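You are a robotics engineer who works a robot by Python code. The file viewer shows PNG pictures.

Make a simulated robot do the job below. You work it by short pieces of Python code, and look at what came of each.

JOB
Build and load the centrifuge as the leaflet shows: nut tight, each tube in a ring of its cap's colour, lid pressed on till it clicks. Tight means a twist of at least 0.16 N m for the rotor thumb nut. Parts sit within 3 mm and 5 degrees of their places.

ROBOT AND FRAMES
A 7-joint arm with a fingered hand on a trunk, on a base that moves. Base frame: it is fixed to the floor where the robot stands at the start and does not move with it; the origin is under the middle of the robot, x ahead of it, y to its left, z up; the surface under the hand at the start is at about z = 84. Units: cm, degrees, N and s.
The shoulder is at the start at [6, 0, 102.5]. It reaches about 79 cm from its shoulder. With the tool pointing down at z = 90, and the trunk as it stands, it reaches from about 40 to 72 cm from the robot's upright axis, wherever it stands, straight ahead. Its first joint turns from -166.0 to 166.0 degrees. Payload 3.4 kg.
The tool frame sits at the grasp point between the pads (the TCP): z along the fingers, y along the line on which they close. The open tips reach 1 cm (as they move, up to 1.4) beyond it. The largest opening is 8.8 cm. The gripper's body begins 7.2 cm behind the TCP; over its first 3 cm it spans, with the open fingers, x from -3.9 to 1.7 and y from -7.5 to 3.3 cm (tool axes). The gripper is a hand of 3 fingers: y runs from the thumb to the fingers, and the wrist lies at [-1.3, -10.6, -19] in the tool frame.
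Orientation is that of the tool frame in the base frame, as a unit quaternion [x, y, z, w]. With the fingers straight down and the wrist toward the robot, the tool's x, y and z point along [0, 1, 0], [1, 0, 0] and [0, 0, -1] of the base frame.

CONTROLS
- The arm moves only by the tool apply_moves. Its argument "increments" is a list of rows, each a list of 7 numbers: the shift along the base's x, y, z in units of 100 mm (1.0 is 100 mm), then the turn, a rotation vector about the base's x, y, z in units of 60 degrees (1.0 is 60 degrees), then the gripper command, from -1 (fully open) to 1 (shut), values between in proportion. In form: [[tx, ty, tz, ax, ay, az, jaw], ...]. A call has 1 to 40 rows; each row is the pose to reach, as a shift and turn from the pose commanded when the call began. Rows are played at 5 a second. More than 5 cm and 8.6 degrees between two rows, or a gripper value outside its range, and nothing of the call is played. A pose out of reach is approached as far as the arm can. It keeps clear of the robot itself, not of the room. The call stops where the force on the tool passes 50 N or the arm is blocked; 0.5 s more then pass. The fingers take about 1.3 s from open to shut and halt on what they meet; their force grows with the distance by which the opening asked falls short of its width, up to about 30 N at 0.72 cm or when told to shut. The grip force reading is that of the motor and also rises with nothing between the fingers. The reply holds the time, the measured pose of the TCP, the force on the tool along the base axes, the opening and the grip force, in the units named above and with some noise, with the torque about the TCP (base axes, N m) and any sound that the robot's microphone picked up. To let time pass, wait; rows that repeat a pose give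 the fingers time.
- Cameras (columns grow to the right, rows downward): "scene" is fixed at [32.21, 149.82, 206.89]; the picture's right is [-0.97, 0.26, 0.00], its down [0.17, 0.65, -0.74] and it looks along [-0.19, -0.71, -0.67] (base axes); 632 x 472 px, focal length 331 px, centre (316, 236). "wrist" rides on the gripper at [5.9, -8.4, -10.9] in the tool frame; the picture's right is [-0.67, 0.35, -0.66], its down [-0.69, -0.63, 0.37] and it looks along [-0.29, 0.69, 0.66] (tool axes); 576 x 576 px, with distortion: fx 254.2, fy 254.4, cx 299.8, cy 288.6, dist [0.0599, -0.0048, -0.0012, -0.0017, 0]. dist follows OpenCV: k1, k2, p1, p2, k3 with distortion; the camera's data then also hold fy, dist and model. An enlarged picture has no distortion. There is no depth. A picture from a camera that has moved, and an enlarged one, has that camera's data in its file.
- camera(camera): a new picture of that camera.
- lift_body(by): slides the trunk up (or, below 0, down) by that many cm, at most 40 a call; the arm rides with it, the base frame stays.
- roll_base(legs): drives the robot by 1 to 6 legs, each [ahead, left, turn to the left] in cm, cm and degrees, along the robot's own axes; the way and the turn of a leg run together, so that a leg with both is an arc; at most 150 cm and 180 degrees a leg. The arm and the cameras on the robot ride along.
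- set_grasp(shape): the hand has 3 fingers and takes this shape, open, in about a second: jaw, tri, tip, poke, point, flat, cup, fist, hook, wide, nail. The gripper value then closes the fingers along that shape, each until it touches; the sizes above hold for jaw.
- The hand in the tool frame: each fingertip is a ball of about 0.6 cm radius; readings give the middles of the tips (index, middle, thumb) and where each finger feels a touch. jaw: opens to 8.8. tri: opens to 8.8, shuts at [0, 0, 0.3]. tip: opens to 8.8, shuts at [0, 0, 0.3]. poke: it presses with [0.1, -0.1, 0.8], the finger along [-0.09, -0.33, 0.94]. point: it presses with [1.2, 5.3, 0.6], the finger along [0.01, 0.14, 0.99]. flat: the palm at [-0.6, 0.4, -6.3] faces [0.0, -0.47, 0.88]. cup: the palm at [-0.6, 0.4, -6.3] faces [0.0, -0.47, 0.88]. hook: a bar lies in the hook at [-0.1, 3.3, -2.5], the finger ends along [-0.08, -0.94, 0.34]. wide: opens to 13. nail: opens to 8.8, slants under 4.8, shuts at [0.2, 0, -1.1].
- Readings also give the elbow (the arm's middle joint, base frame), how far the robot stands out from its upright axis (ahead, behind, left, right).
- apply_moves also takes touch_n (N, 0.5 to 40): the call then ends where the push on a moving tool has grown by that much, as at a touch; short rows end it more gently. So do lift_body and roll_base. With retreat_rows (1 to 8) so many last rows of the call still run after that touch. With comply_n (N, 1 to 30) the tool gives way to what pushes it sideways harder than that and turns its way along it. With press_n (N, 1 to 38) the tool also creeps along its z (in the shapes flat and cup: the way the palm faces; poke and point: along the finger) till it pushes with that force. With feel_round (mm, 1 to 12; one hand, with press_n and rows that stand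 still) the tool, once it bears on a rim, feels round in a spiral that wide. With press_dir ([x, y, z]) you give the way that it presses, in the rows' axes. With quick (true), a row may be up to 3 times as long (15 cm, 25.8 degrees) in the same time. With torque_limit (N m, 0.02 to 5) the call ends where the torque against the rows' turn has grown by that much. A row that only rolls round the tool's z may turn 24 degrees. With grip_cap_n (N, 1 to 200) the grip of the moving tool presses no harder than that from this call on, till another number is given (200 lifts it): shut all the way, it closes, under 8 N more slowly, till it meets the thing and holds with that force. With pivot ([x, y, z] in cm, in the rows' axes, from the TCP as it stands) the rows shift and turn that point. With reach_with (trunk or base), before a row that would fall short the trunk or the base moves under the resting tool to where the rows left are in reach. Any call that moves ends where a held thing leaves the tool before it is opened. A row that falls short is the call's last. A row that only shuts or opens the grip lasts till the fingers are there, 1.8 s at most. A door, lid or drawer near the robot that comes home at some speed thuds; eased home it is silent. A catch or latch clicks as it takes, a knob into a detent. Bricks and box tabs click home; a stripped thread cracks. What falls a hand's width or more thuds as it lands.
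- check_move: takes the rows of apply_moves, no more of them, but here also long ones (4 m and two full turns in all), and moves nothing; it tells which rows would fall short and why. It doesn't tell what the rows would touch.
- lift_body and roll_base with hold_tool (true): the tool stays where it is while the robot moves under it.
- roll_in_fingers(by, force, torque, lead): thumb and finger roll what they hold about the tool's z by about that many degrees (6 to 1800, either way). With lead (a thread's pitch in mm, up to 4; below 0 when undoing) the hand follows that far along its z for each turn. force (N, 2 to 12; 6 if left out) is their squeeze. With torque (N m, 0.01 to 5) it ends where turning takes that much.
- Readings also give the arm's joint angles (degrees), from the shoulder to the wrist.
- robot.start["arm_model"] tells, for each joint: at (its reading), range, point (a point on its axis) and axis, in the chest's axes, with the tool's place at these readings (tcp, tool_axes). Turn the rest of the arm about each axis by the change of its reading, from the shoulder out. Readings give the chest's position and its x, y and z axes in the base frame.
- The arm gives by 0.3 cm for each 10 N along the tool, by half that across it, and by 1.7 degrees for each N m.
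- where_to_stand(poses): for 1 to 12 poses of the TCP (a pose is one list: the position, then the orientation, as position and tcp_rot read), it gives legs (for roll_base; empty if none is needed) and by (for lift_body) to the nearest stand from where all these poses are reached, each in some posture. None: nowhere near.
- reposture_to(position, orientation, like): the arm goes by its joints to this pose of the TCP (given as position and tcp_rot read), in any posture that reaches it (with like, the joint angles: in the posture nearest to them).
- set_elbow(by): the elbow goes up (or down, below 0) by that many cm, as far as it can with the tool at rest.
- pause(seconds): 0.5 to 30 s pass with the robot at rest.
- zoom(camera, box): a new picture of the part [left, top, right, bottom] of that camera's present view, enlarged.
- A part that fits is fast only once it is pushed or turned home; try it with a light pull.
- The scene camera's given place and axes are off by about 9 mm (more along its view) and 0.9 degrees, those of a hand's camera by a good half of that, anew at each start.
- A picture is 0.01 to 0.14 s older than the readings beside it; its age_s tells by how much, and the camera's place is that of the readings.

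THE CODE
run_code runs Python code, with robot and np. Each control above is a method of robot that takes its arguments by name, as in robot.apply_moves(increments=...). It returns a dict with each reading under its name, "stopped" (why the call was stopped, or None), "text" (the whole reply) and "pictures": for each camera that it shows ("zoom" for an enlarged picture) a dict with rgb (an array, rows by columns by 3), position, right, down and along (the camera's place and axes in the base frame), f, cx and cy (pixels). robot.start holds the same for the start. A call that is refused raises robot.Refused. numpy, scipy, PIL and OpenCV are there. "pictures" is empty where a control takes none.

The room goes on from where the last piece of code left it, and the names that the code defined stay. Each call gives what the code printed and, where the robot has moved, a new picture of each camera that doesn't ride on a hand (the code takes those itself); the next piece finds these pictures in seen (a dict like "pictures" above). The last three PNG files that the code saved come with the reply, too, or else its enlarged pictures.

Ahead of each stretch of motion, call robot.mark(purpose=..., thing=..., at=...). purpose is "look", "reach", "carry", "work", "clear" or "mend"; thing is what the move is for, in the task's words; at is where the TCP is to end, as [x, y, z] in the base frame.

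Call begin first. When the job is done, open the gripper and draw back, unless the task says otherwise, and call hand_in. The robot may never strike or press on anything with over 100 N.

Request:
begin()

```text
The code runs in /workdir/runs/start0.
time_s: 0.0
position: [48.24, -15.15, 119.11]
tcp_rot: [0.707, 0.707, 0.0, 0.0]
ft_force: [-0.5, -0.3, 0.1]
torque: [0.0, 0.01, 0.01]
grip_width: 8.76
gripper_force: 0.0
shape: jaw
fingertips: [[0.51, 4.9, 0.19], [-0.81, 4.97, 0.3], [0.01, -5.05, 0.01]]
joint angles: [21.4, 6.1, -6.8, 71.5, 18.3, 69.6, -29.3]
elbow: [11.46, -2.67, 128.08]
trunk travel left (down, up): [-49.8, 9.2]
robot x, y, heading: [-0.22, -0.03, -0.3]
stands out: [54.7, 24.5, 23.7, 23.6]
chest position: [-0.05, 0.04, 102.55]
chest axes: [[1.0, 0.0, 0.0004], [0.0, 1.0, -0.0003], [-0.0004, 0.0003, 1.0]]
at 0 s; pictures: scene
```

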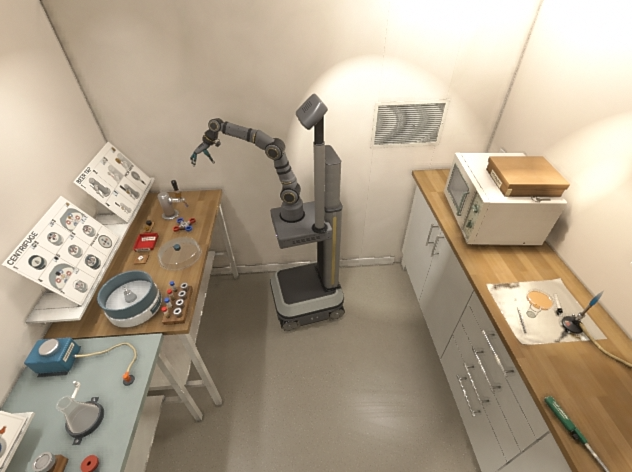

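```python
from PIL import Image
import json
print(robot.start.keys())
print({k:v for k,v in robot.start.items() if k not in ('pictures','text')})
def save(p,name,scale=1):
    im=Image.fromarray(np.asarray(p['rgb']).astype('uint8'))
    if scale!=1: im=im.resize((int(im.width*scale),int(im.height*scale)),Image.LANCZOS)
    im.save(name)
z1=robot.zoom(camera='scene',box=[0,190,130,320])
print(z1['pictures'].keys())
Z1=z1['pictures']['zoom']; print({k:(v if k!='rgb' else v.shape) for k,v in Z1.items()})
save(Z1,'z1.png')
Z2=robot.zoom(camera='scene',box=[90,210,220,340])['pictures']['zoom']; save(Z2,'z2.png')
W0=robot.camera(camera='wrist')['pictures']['wrist']; save(W0,'w0.png',1.5)
print({k:(v if k!='rgb' else v.shape) for k,v in W0.items()})
```

```text
dict_keys(['stopped', 'text', 'time_s', 'position', 'tcp_rot', 'ft_force', 'torque', 'grip_width', 'gripper_force', 'shape', 'fingertips', 'joint angles', 'elbow', 'trunk travel left (down, up)', 'robot x, y, heading', 'stands out', 'chest position', 'chest axes', 'pictures', 'arm_model'])
{'stopped': None, 'time_s': 0.0, 'position': [48.24, -15.15, 119.11], 'tcp_rot': [0.707, 0.707, 0.0, 0.0], 'ft_force': [-0.5, -0.3, 0.1], 'torque': [0.0, 0.01, 0.01], 'grip_width': 8.76, 'gripper_force': 0.0, 'shape': 'jaw', 'fingertips': [[0.51, 4.9, 0.19], [-0.81, 4.97, 0.3], [0.01, -5.05, 0.01]], 'joint angles': [21.4, 6.1, -6.8, 71.5, 18.3, 69.6, -29.3], 'elbow': [11.46, -2.67, 128.08], 'trunk travel left (down, up)': [-49.8, 9.2], 'robot x, y, heading': [-0.22, -0.03, -0.3], 'stands out': [54.7, 24.5, 23.7, 23.6], 'chest position': [-0.05, 0.04, 102.55], 'chest axes': [[1.0, 0.0, 0.0004], [0.0, 1.0, -0.0003], [-0.0004, 0.0003, 1.0]], 'arm_model': {'at': [21.38, 6.11, -6.8, 71.55, 18.25, 69.64, -29.28], 'range': [[-164.0, 164.0],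 [-84.0, 118.0], [-147.0, 147.0], [2.0, 147.0], [-164.0, 164.0], [-115.0, 115.0], [-172.0, 172.0]], 'point': [[6.03, -0.03, -15.32], [6.04, -0.03, 0.03], [6.82, -0.34, 7.8], [11.63, -2.66, 25.56], [19.58, -6.84, 31.03], [37.8, -16.52, 35.55], [42.01, -16.52, 29.96]], 'axis': [[-0.0004, 0.0003, -1.0], [0.3646, 0.9312, 0.0001], [0.0995, -0.0391, 0.9943], [0.4717, 0.8817, -0.0125], [0.8626, -0.4585, 0.2139], [0.3907, 0.8723, 0.294], [0.6014, -0.0001, -0.799]], 'slides': [False, False, False, False, False, False, False], 'tcp': [48.38, -15.25, 16.56], 'tool_axes': [[0.0, 1.0, -0.0001], [1.0, 0.0, -0.0005], [-0.0005, -0.0001, -1.0]]}}
dict_keys(['zoom'])
{'position': array([ 32.21, 149.82, 206.89]), 'right': array([-0.9663,  0.2575,  0.    ]), 'down': array([ 0.1733,  0.6503, -0.7397]), 'along': array([-0.1905, -0.7147, -0.673 ]), 'f': 1202.2, 'cx': 1147.3, 'cy': 167.0, 'age_s': 0.025, 'rgb': (472, 632, 3)}
{'position': array([ 39.96,  -9.22, 129.97]), 'right': array([ 0.3487, -0.6699,  0.6554]), 'down': array([-0.6294, -0.6856, -0.3659]), 'along': array([ 0.6945, -0.2849, -0.6607]), 'f': 254.2, 'cx': 299.8, 'cy': 288.6, 'fy': 254.4, 'dist': array([ 0.0599, -0.0048, -0.0012, -0.0017,  0.    ]), 'model': 'radial', 'age_s': 0.05, 'rgb': (576, 576, 3)}
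at 0 s; pictures: z1.png, z2.png, w0.png
```

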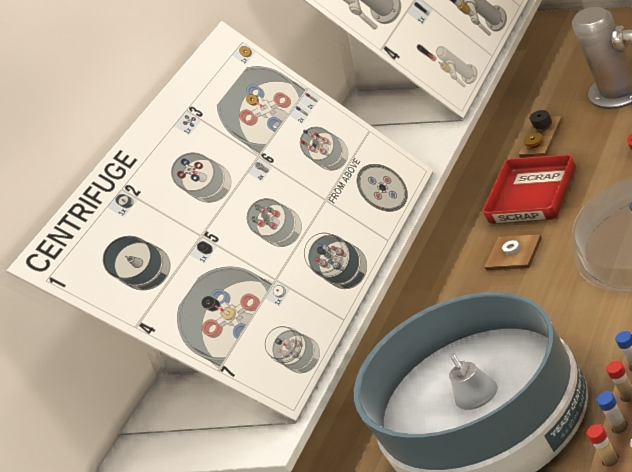

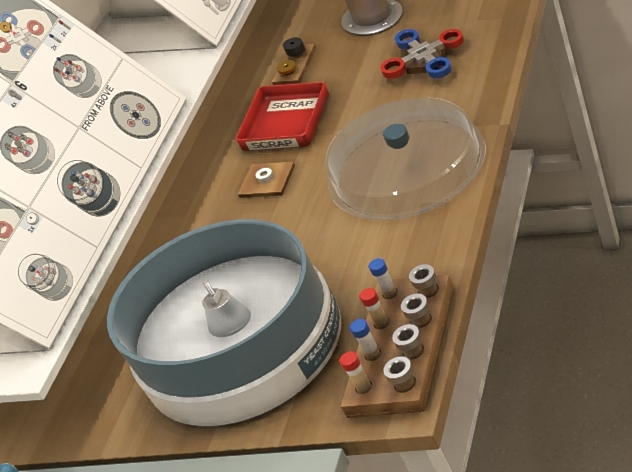

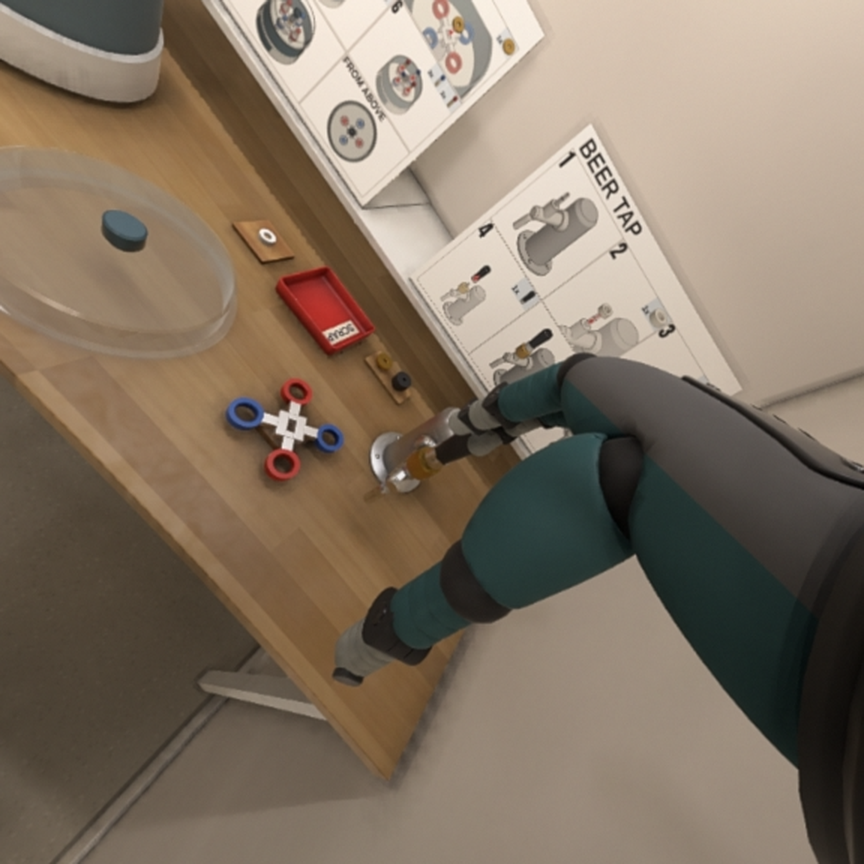

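```python
import cv2
def Z(cam,box):
    return robot.zoom(camera=cam,box=list(box))['pictures']['zoom']
S0=robot.start['pictures']['scene']
def ray(p,u,v):
    x=(u-p['cx'])/p['f']; y=(v-p['cy'])/p.get('fy',p['f'])
    if 'dist' in p and p['dist'] is not None:
        K=np.array([[p['f'],0,p['cx']],[0,p['fy'],p['cy']],[0,0,1]])
        x,y=cv2.undistortPoints(np.array([[[u,v]]],float),K,np.array(p['dist']))[0,0]
    d=np.array(p['along'])+x*np.array(p['right'])+y*np.array(p['down'])
    return np.array(p['position'],float),d/np.linalg.norm(d)
def onz(p,u,v,z):
    o,d=ray(p,u,v); return o+d*(z-o[2])/d[2]
def proj(p,P):
    P=np.atleast_2d(np.array(P,float))-np.array(p['position'])
    c=np.stack([P@np.array(p['right']),P@np.array(p['down']),P@np.array(p['along'])],1)
    if 'dist' in p and p['dist'] is not None:
        K=np.array([[p['f'],0,p['cx']],[0,p['fy'],p['cy']],[0,0,1]])
        return cv2.projectPoints(c,np.zeros(3),np.zeros(3),K,np.array(p['dist']))[0][:,0]
    return np.stack([p['cx']+p['f']*c[:,0]/c[:,2],p['cy']+p.get('fy',p['f'])*c[:,1]/c[:,2]],1)
def tri(*obs):
    A=np.zeros((3,3));b=np.zeros(3);R=[]
    for p,u,v in obs:
        o,d=ray(p,u,v);M=np.eye(3)-np.outer(d,d);A+=M;b+=M@o;R.append((o,M))
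    X=np.linalg.solve(A,b)
    return X,[round(float(np.linalg.norm(M@(X-o))),2) for o,M in R]
# leaflet corners in Z1
c1=[(7,270),(222,20),(432,174),(296,421)]
# mosaic of zooms at 6x
def mosaic(cam,box,step=(100,74),s=6):
    l,t,r,b=box
    out=np.zeros((int((b-t)*s),int((r-l)*s),3),np.uint8)
    return out
ZL=[Z('scene',b) for b in ([0,190,105,269],[0,230,105,309])]
for p in ZL: print(p['f'],p['cx'],p['cy'],p['rgb'].shape)
def warp_from(p,ref,c,size=(1400,1000)):
    # same-centre cameras: map ref px -> p px
    s=p['f']/ref['f']
    cc=np.float32([[(u-ref['cx'])*s+p['cx'],(v-ref['cy'])*s+p['cy']] for u,v in c])
    H=cv2.getPerspectiveTransform(cc,np.float32([[0,0],[size[0],0],size,[0,size[1]]]))
    return cv2.warpPerspective(p['rgb'],H,size,flags=cv2.INTER_CUBIC), cv2.warpPerspective(np.ones(p['rgb'].shape[:2],np.float32),H,size)
acc=np.zeros((1000,1400,3));w=np.zeros((1000,1400))
for p in ZL:
    a,m=warp_from(p,Z1,c1); m=(m>0.999).astype(float); acc+=a*m[...,None]; w+=m
Image.fromarray((acc/np.maximum(w,1)[...,None]).astype('uint8')).save('leaf.png')
ZA=Z('wrist',[150,0,300,150]); save(ZA,'za.png',1.5)
ZB=Z('wrist',[255,0,375,120]); save(ZB,'zb.png',1.5)
```

```text
1978.3 1888.0 274.8 (472, 632, 3)
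1978.3 1888.0 35.8 (472, 632, 3)
at 0 s; pictures: leaf.png, za.png, zb.png
```

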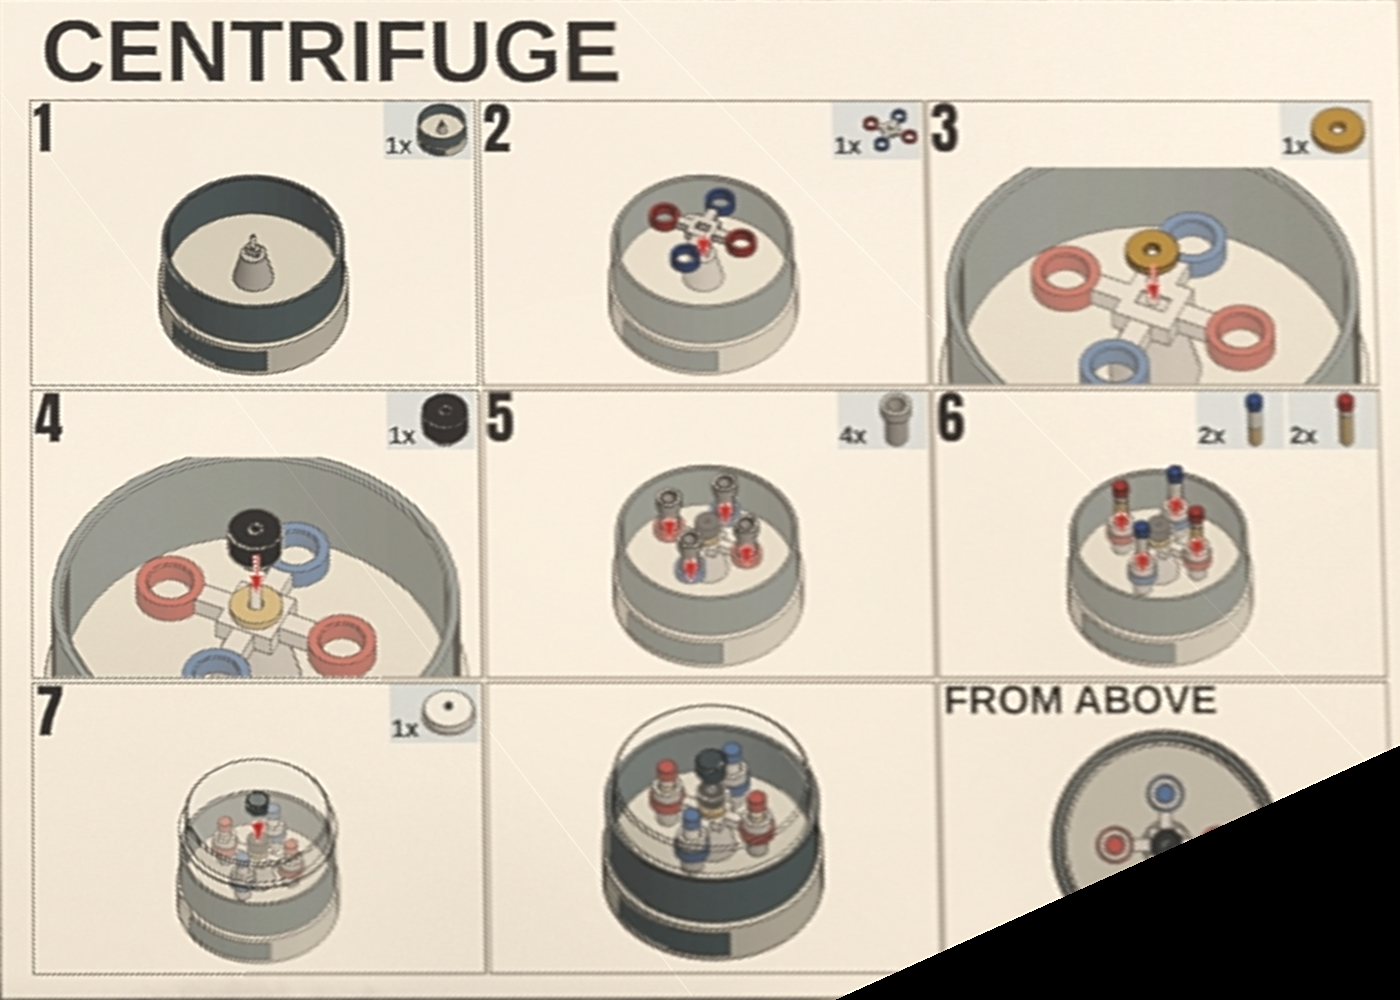

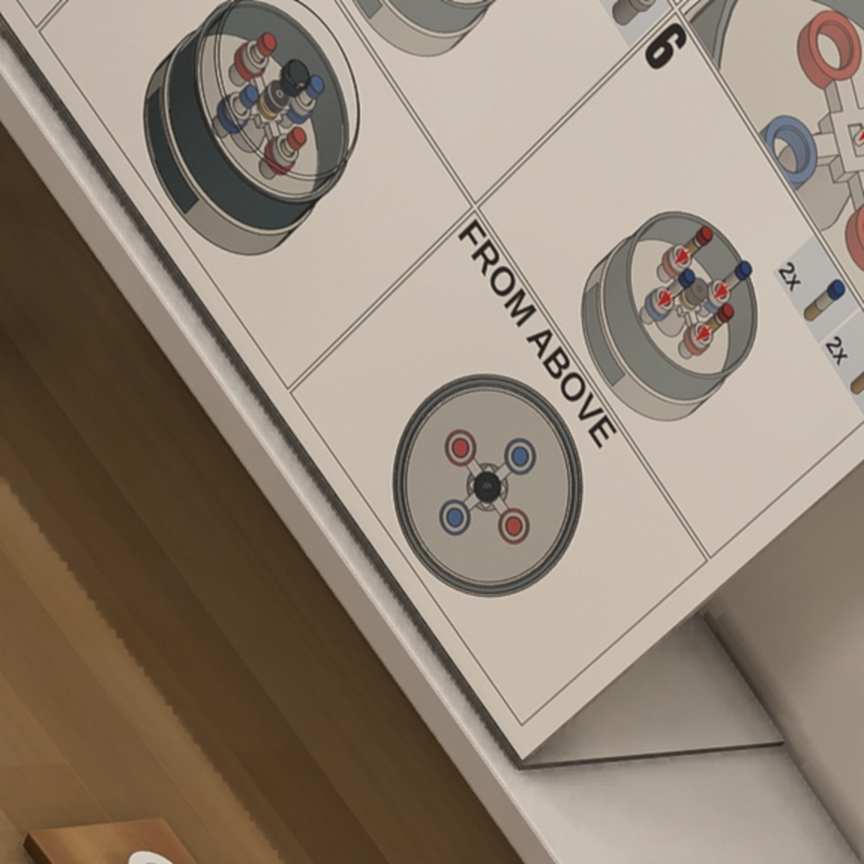

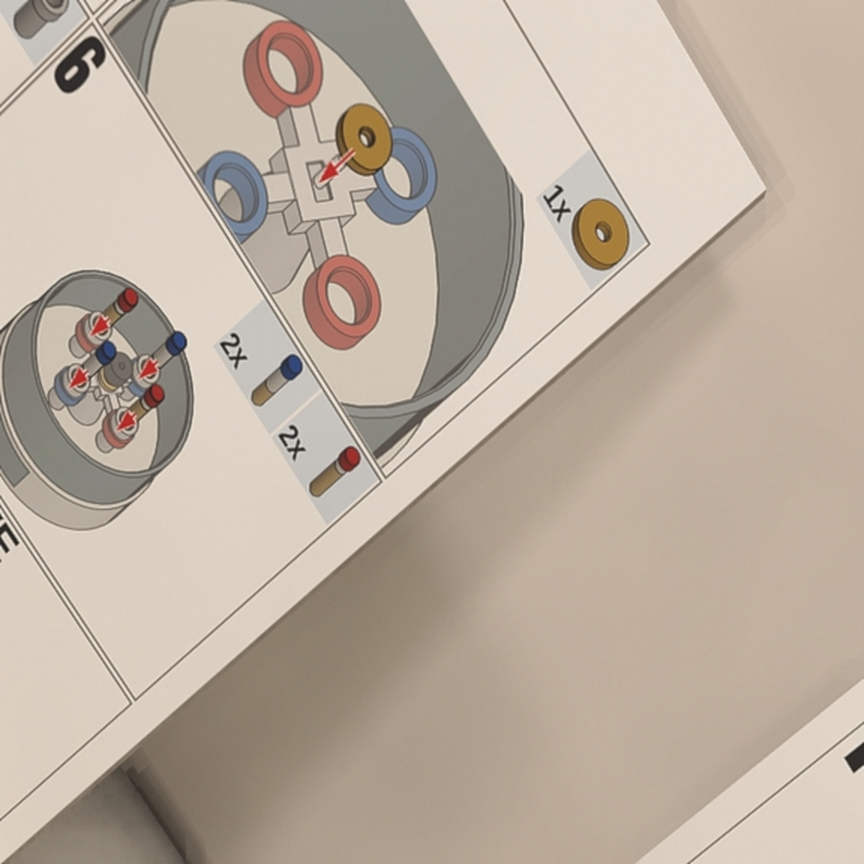

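```python
WR=Z('wrist',[140,235,240,335]); save(WR,'wr.png',1.5)
WN=Z('wrist',[210,200,310,300]); save(WN,'wn.png',1.5)
SB=Z('scene',[90,260,190,335]); save(SB,'sb.png',2)
```

```text
at 0 s; pictures: wr.png, wn.png, sb.png
```

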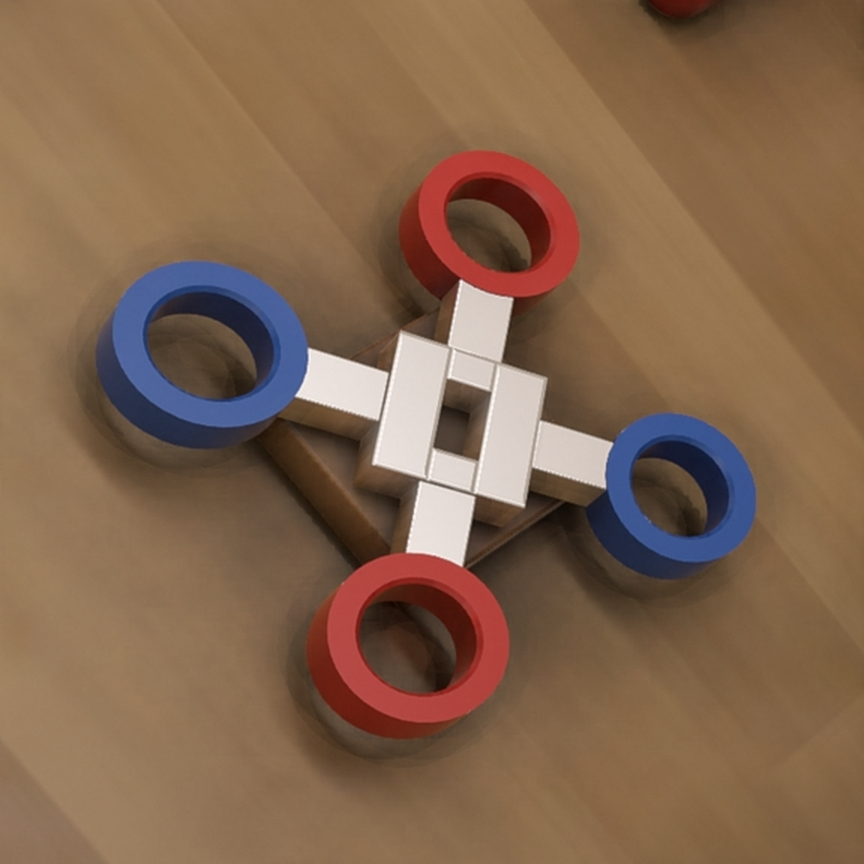

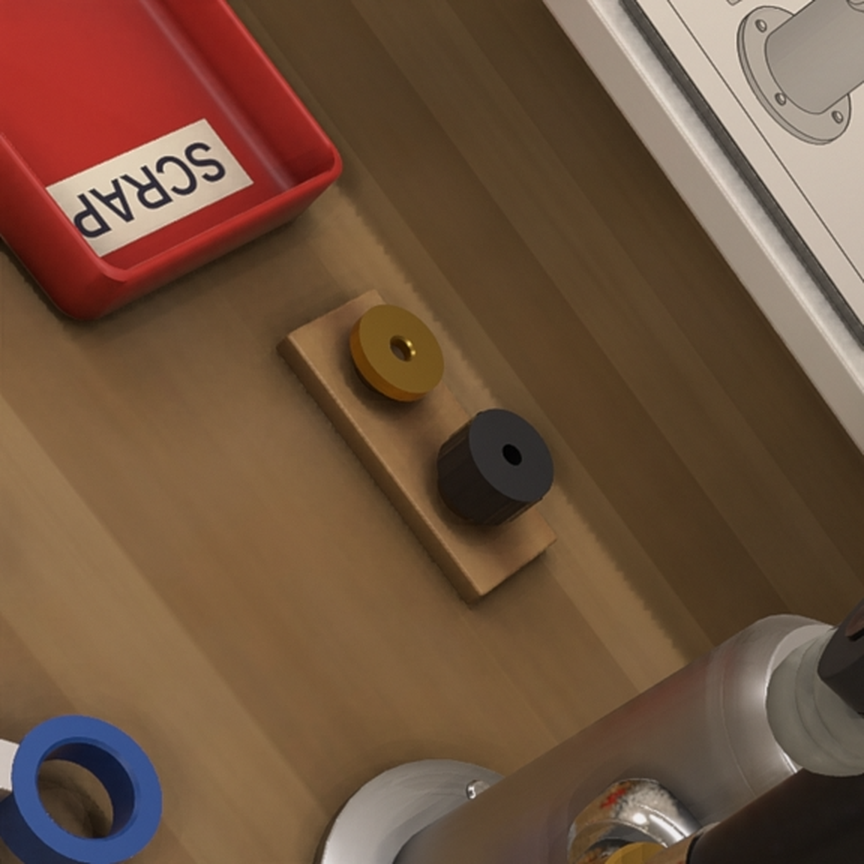

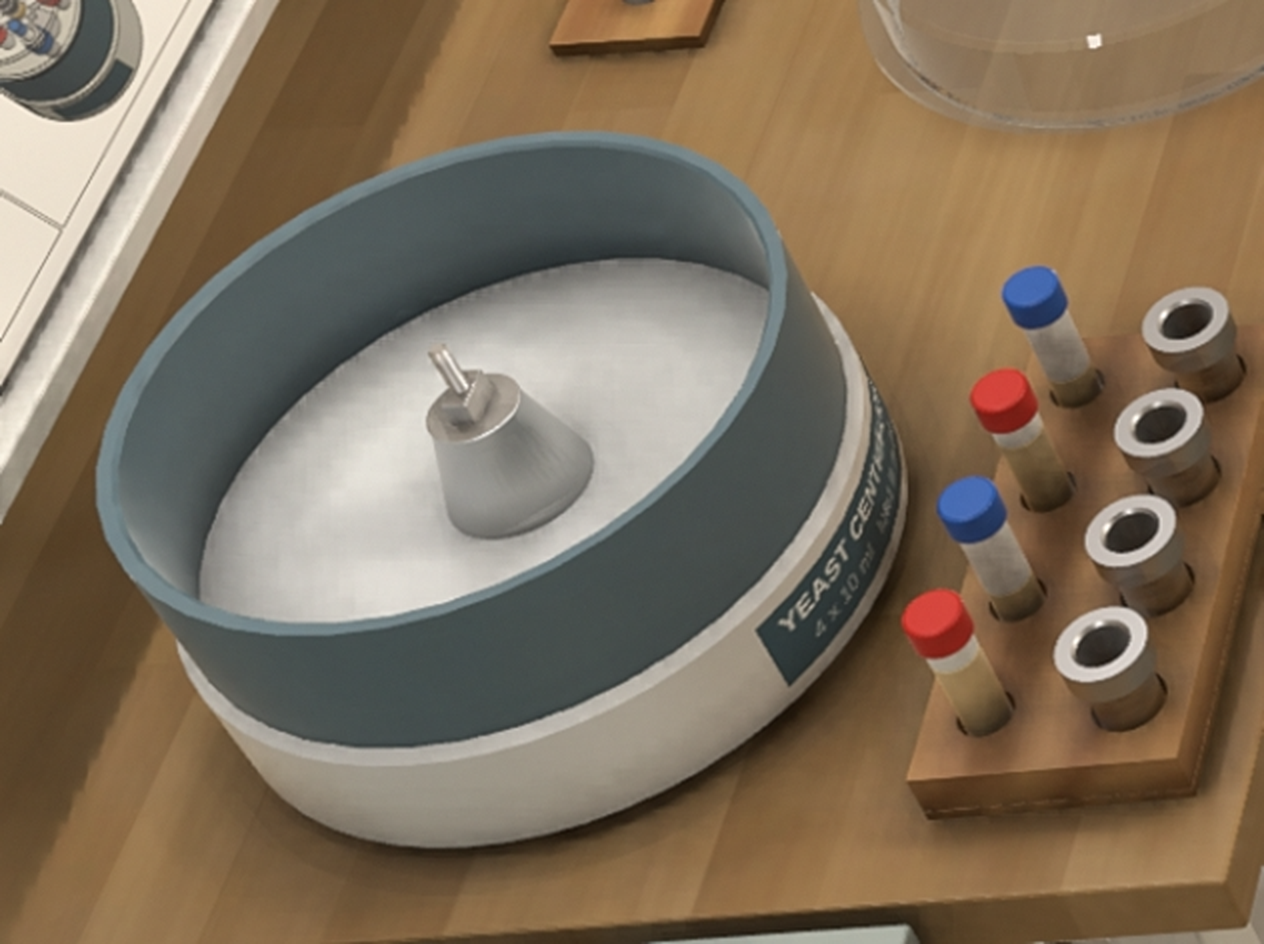

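```python
SR=Z('scene',[120,200,220,275]); save(SR,'sr.png',2)
ST=Z('scene',[140,265,220,335]); save(ST,'st.png',2)
WL=Z('wrist',[0,0,250,250]); save(WL,'wl.png',1.5)
```

```text
at 0 s; pictures: sr.png, st.png, wl.png
```

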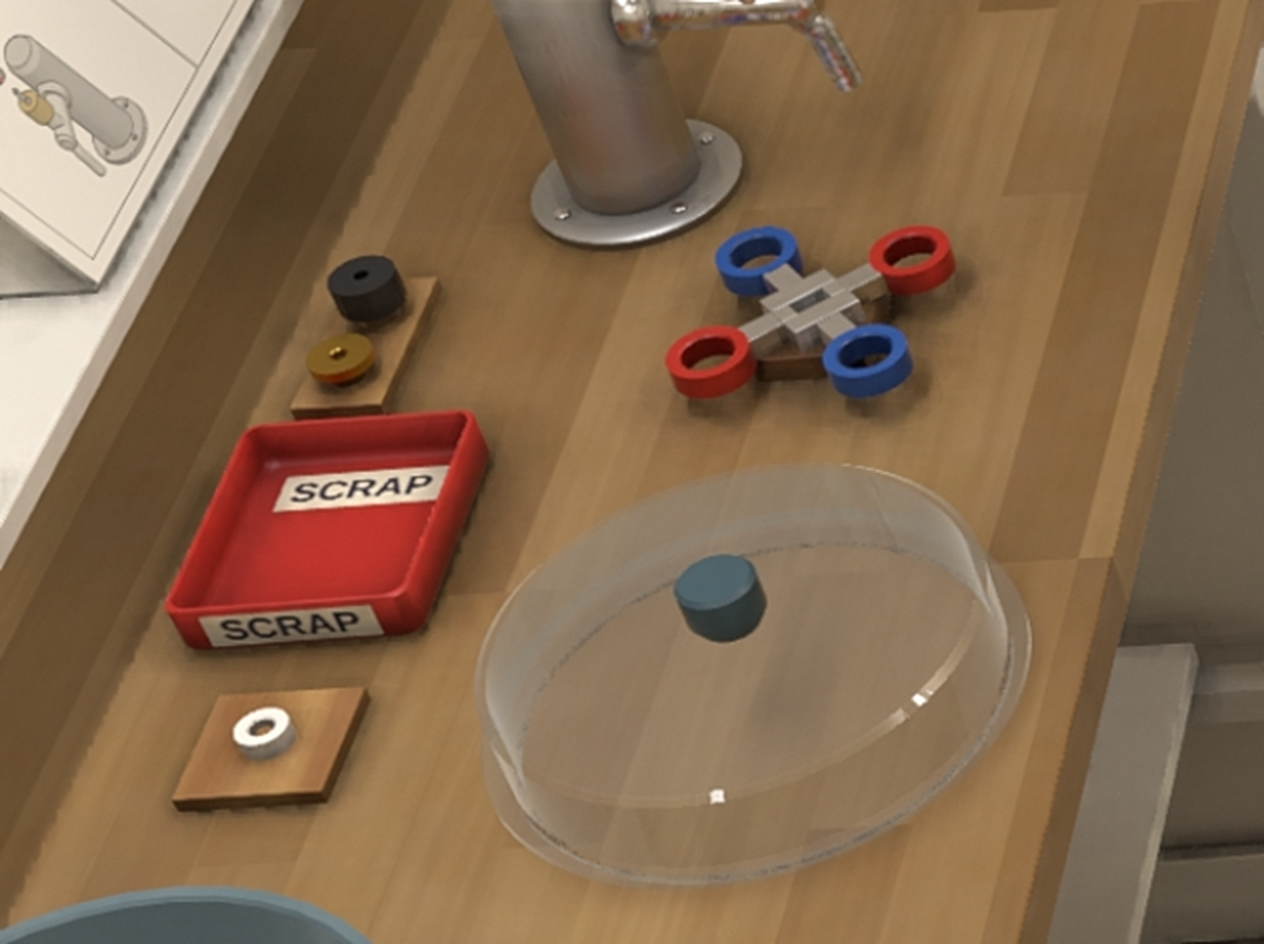

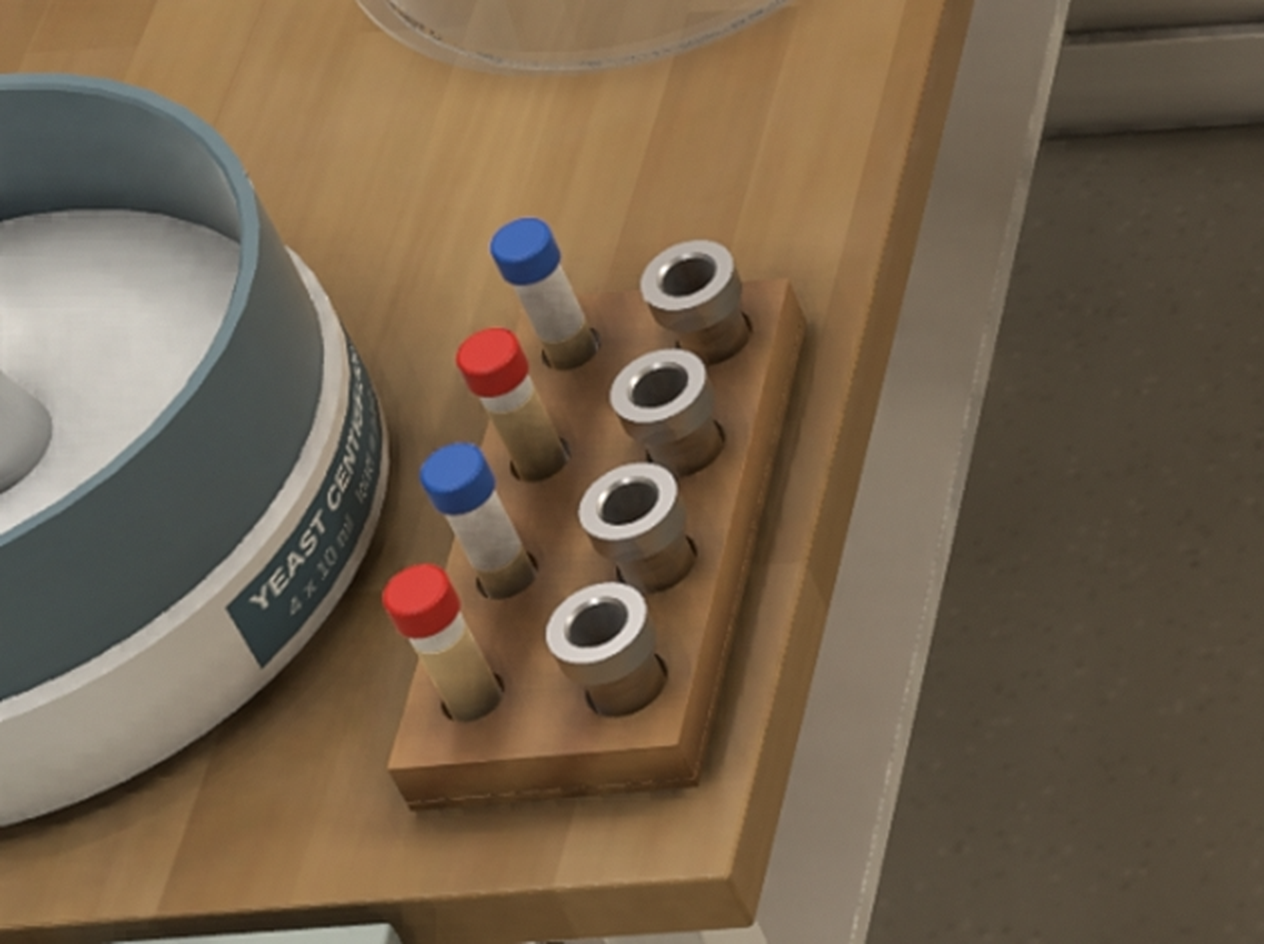

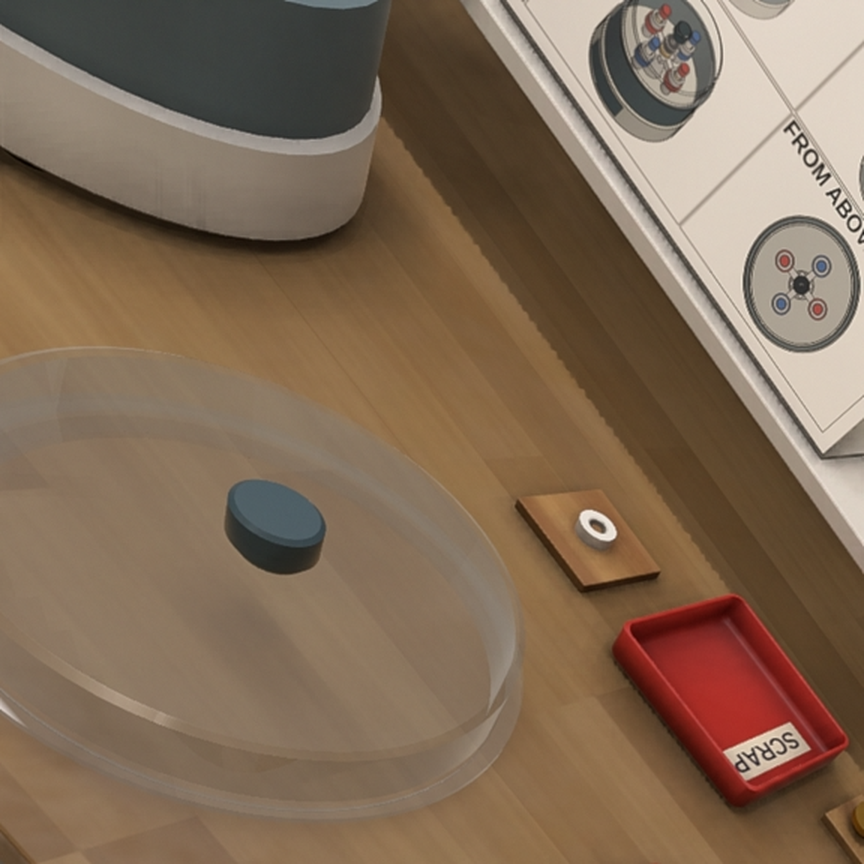

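```python
np.set_printoptions(precision=2,suppress=True,linewidth=150)
from scipy.spatial.transform import Rotation as Rot
def o(p,u,v,s): return (p,(u+.5)/s-.5,(v+.5)/s-.5)
F={
'redA':(o(WR,498,222,1.5),o(SR,709,350,2)),
'redB':(o(WR,419,637,1.5),o(SR,911,250,2)),
'blueA':(o(WR,210,343,1.5),o(SR,866,349,2)),
'blueB':(o(WR,681,486,1.5),o(SR,757,251,2)),
'hub':(o(WR,462,418,1.5),o(SR,808,301,2)),
'washer':(o(WN,402,348,1.5),o(SR,338,353,2)),
'nut':(o(WN,512,454,1.5),o(SR,361,275,2)),
'knob':(o(WL,276,511,1.5),o(SR,716,581,2)),
'white':(o(WL,597,526,1.5),o(SR,262,727,2)),
'blockc':(o(WL,516,498,1.5),o(SR,325,791,2)),
}
for k,v in F.items(): print(k,*tri(*v))
print('shaft',[onz(SB,441/2,349/2,z) for z in (92,94,96)])
for u,v in [(690,275),(660,386),(628,500),(596,622)]: print('bucket',onz(ST,u/2,v/2,90))
for u,v in [(523,241),(490,351),(456,467),(418,590)]: print('tube',onz(ST,u/2,v/2,92))
print('table corner',onz(ST,729/2,876/2,84), onz(ST,965/2,0,84))
print(W0['position'],W0['right'],W0['down'],W0['along'])
print({k:(v if k!='rgb' else v.shape) for k,v in WR.items()})
```

```text
redA [71.96 -6.5  85.03] [0.0, 0.0]
redB [ 63.2  -11.65  84.78] [0.17, 0.17]
blueA [65.01 -4.55 85.11] [0.15, 0.15]
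blueB [ 70.21 -13.6   84.7 ] [0.03, 0.03]
hub [67.73 -9.07 84.81] [0.11, 0.11]
washer [ 88.58 -11.9   84.29] [0.31, 0.31]
nut [ 87.73 -16.17  85.26] [0.33, 0.33]
knob [69.36 15.06 90.18] [0.01, 0.01]
white [88.99 12.32 84.43] [0.28, 0.28]
blockc [86.48 15.88 83.6 ] [0.28, 0.28]
shaft [array([89.68, 38.83, 92.  ]), array([88.68, 40.76, 94.  ]), array([87.68, 42.69, 96.  ])]
bucket [64.99 42.36 90.  ]
bucket [65.81 46.93 90.  ]
bucket [66.66 51.4  90.  ]
bucket [67.45 55.98 90.  ]
tube [69.81 41.28 92.  ]
tube [70.59 45.8  92.  ]
tube [71.36 50.36 92.  ]
tube [72.19 54.95 92.  ]
table corner [64.86 62.08 84.  ] [57.11 25.84 84.  ]
[ 39.96  -9.22 129.97] [ 0.35 -0.67  0.66] [-0.63 -0.69 -0.37] [ 0.69 -0.28 -0.66]
{'position': array([ 39.96,  -9.22, 129.97]), 'right': array([ 0.35, -0.67,  0.66]), 'down': array([-0.63, -0.69, -0.37]), 'along': array([ 0.69, -0.28, -0.66]), 'f': 1475.6, 'cx': 912.6, 'cy': 308.2, 'age_s': 0.05, 'rgb': (576, 576, 3)}
at 0 s; pictures: none, as the robot has not moved
```

```python
SZ=Z('scene',[130,90,370,270]); save(SZ,'s1.png',2)
SZ2=Z('scene',[130,230,370,410]); save(SZ2,'s2.png',2)
np.set_printoptions(precision=4,suppress=True,linewidth=150)
for i in range(5):
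    r=robot.camera(camera='wrist'); p=r['pictures']['wrist']
    print(p['position'],p['right'],p['down'],p['along'])
print(r.keys()); print(r['text'])
```

```text
[ 39.96  -9.22 129.97] [ 0.3487 -0.6699  0.6554] [-0.6294 -0.6856 -0.3659] [ 0.6945 -0.2849 -0.6607]
[ 39.96  -9.22 129.97] [ 0.3487 -0.6699  0.6554] [-0.6294 -0.6856 -0.3659] [ 0.6945 -0.2849 -0.6607]
[ 39.96  -9.22 129.97] [ 0.3487 -0.6699  0.6554] [-0.6294 -0.6856 -0.3659] [ 0.6945 -0.2849 -0.6607]
[ 39.96  -9.22 129.97] [ 0.3487 -0.6699  0.6554] [-0.6294 -0.6856 -0.3659] [ 0.6945 -0.2849 -0.6607]
[ 39.96  -9.22 129.97] [ 0.3487 -0.6699  0.6554] [-0.6294 -0.6856 -0.3659] [ 0.6945 -0.2849 -0.6607]
dict_keys(['stopped', 'text', 'taken', 'pictures'])
taken
at 0 s; pictures: s1.png, s2.png
```

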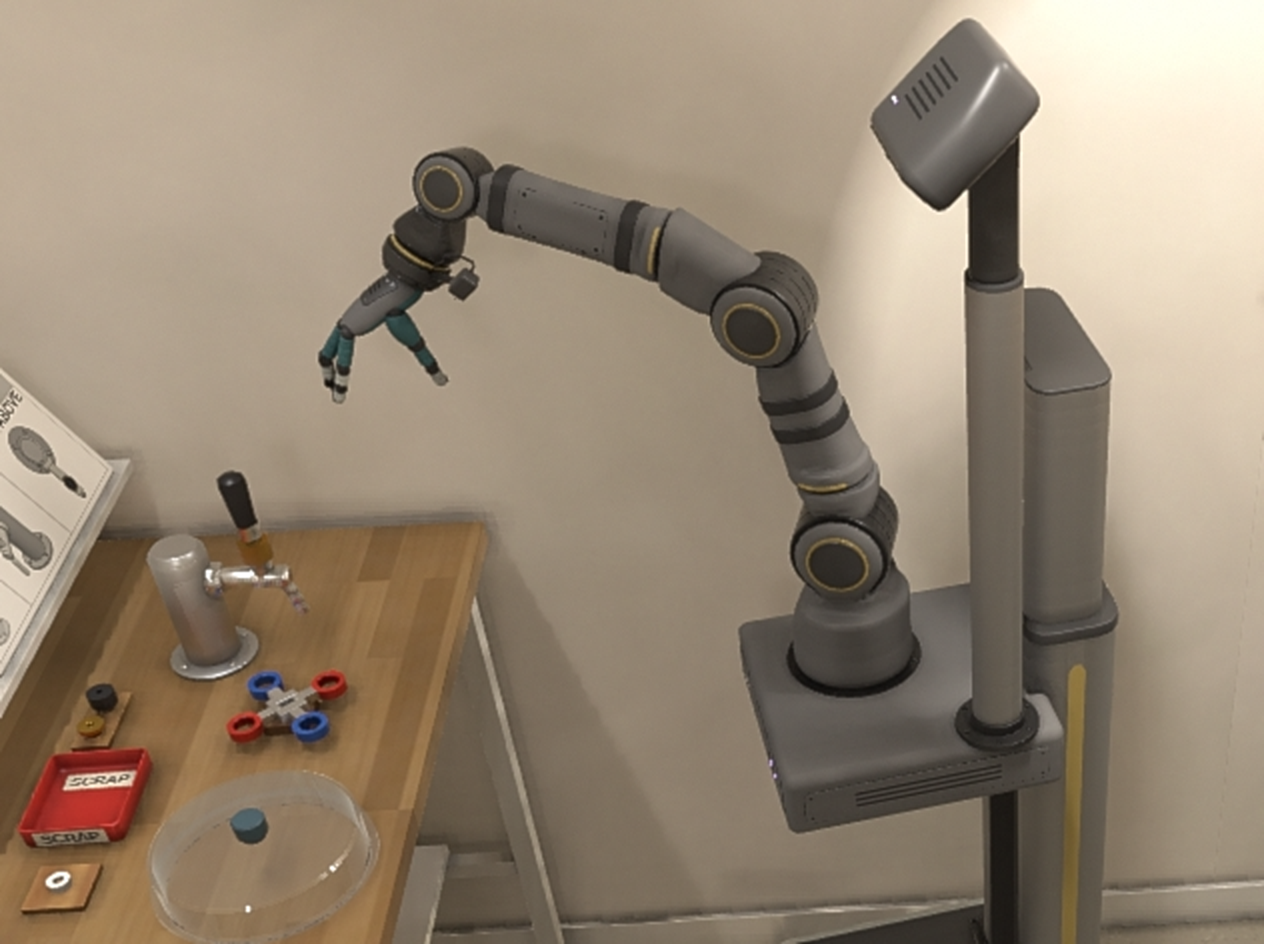

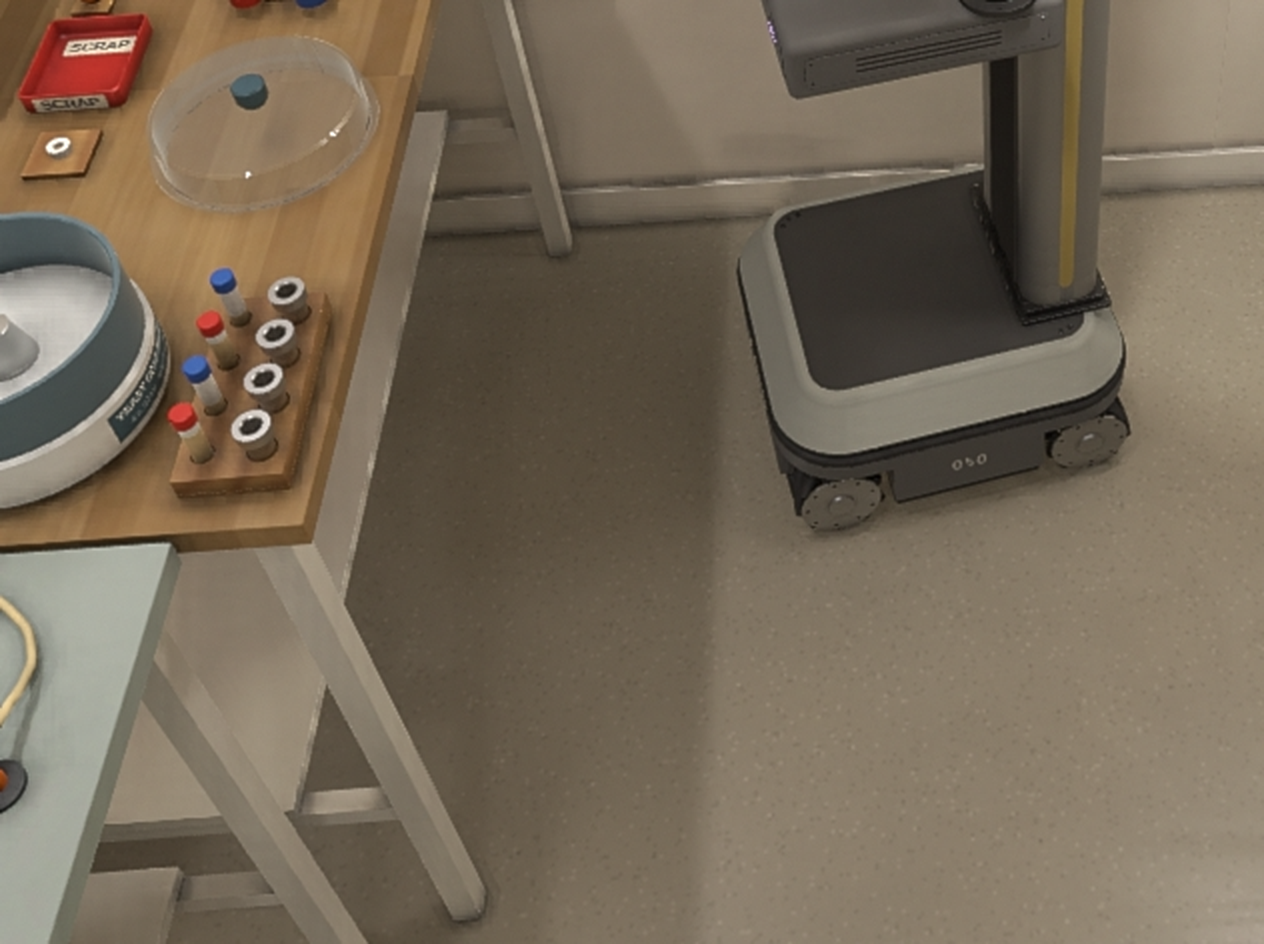

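```python
np.set_printoptions(precision=2,suppress=True,linewidth=150)
a=np.radians(-12); N=np.array([np.cos(a),np.sin(a),0]); T=np.array([-np.sin(a),np.cos(a),0])
def nt(P): return np.array([P@N,P@T,P[2]])
for u,v in [(560,255),(467,915),(840,528),(1090,465)]: P=onz(SZ2,u/2,v/2,0); print('floor',P,nt(P))
for z in (15,25,35):
    print(z,[nt(onz(SZ2,u/2,v/2,z)) for u,v in [(447,112),(298,812),(515,125),(385,795)]])
for z in (82,84):
    print(z,[nt(onz(SZ2,u/2,v/2,z)) for u,v in [(303,523),(436,0)]], nt(onz(SZ,481/2,521/2,z)))
    print('wrist edge',[nt(onz(W0,u/1.5,v/1.5,z)) for u,v in [(20,373),(388,777)]])
print('platform',[onz(SZ,u/2,v/2,87) for u,v in [(742,625),(783,790),(1055,745)]])
print('tips scene',proj(SZ,[[48.24+4.9,-15.15+.51,119.11-.19],[48.24+4.97,-15.15-.81,119.11-.3],[48.24-5.05,-15.15,119.1]])*2)
AM=robot.start['arm_model']
def fk(q,full=False):
    R=np.eye(3);t=np.zeros(3);pts=[];axs=[]
    for i in range(7):
        ax=np.array(AM['axis'][i]);ax=ax/np.linalg.norm(ax);pt=np.array(AM['point'][i])
        pts.append(R@pt+t);axs.append(R@ax)
        Ri=Rot.from_rotvec(ax*np.radians(q[i]-AM['at'][i])).as_matrix()
        t=R@(pt-Ri@pt)+t;R=R@Ri
    P=R@np.array(AM['tcp'])+t; M=R@np.array(AM['tool_axes']).T
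    return (P,M,np.array(pts),np.array(axs)) if full else (P,M)
print(fk(AM['at'],True))
FZ=Z('wrist',[190,370,290,470]); save(FZ,'f1.png',1.5)
FZ2=Z('wrist',[270,230,370,330]); save(FZ2,'f2.png',1.5)
tips=[[48.24+4.9,-15.15+.51,119.11-.19],[48.24+4.97,-15.15-.81,119.11-.3],[48.24-5.05,-15.14,119.1]]
print(proj(FZ,tips)*1.5,proj(FZ2,tips)*1.5)
```

```text
floor [ 49.58 -36.8    0.  ] [ 56.15 -25.69   0.  ]
floor [68.12 59.2   0.  ] [54.32 72.07  0.  ]
floor [17.23 21.36  0.  ] [12.41 24.47  0.  ]
floor [-18.31  20.59   0.  ] [-22.19  16.33   0.  ]
15 [array([ 73.43, -42.92,  15.  ]), array([70.75, 66.12, 15.  ]), array([ 62.4 , -39.51,  15.  ]), array([61.58, 64.71, 15.  ])]
25 [array([ 69.62, -32.7 ,  25.  ]), array([67.08, 70.66, 25.  ]), array([ 59.17, -29.46,  25.  ]), array([58.39, 69.32, 25.  ])]
35 [array([ 65.81, -22.48,  35.  ]), array([63.41, 75.2 , 35.  ]), array([ 55.93, -19.42,  35.  ]), array([55.2 , 73.94, 35.  ])]
82 [array([51.35, 72.82, 82.  ]), array([52.13,  8.07, 82.  ])] [ 53.79 -32.93  82.  ]
wrist edge [array([52.1 , 21.37, 82.  ]), array([ 52.33, -33.57,  82.  ])]
84 [array([50.53, 74.1 , 84.  ]), array([51.3 , 10.39, 84.  ])] [ 52.94 -29.95  84.  ]
wrist edge [array([51.64, 20.45, 84.  ]), array([ 51.86, -32.2 ,  84.  ])]
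platform [array([17.92, -7.08, 87.  ]), array([18.27, 20.96, 87.  ]), array([-10.26,  21.48,  87.  ])]
tips scene [[349.2  381.1 ]
 [348.76 375.68]
 [451.05 364.07]]
(array([ 48.38, -15.25,  16.56]), array([[ 0.,  1., -0.],
       [ 1.,  0., -0.],
       [-0., -0., -1.]]), array([[  6.03,  -0.03, -15.32],
       [  6.04,  -0.03,   0.03],
       [  6.82,  -0.34,   7.8 ],
       [ 11.63,  -2.66,  25.56],
       [ 19.58,  -6.84,  31.03],
       [ 37.8 , -16.52,  35.55],
       [ 42.01, -16.52,  29.96]]), array([[-0.  ,  0.  , -1.  ],
       [ 0.36,  0.93,  0.  ],
       [ 0.1 , -0.04,  0.99],
       [ 0.47,  0.88, -0.01],
       [ 0.86, -0.46,  0.21],
       [ 0.39,  0.87,  0.29],
       [ 0.6 , -0.  , -0.8 ]]))
[[1067.69 -760.78]
 [1165.24 -650.38]
 [ 538.09  509.96]] [[ 378.12  439.9 ]
 [ 474.46  548.92]
 [-144.89 1694.82]]
at 0 s; pictures: f1.png, f2.png
```

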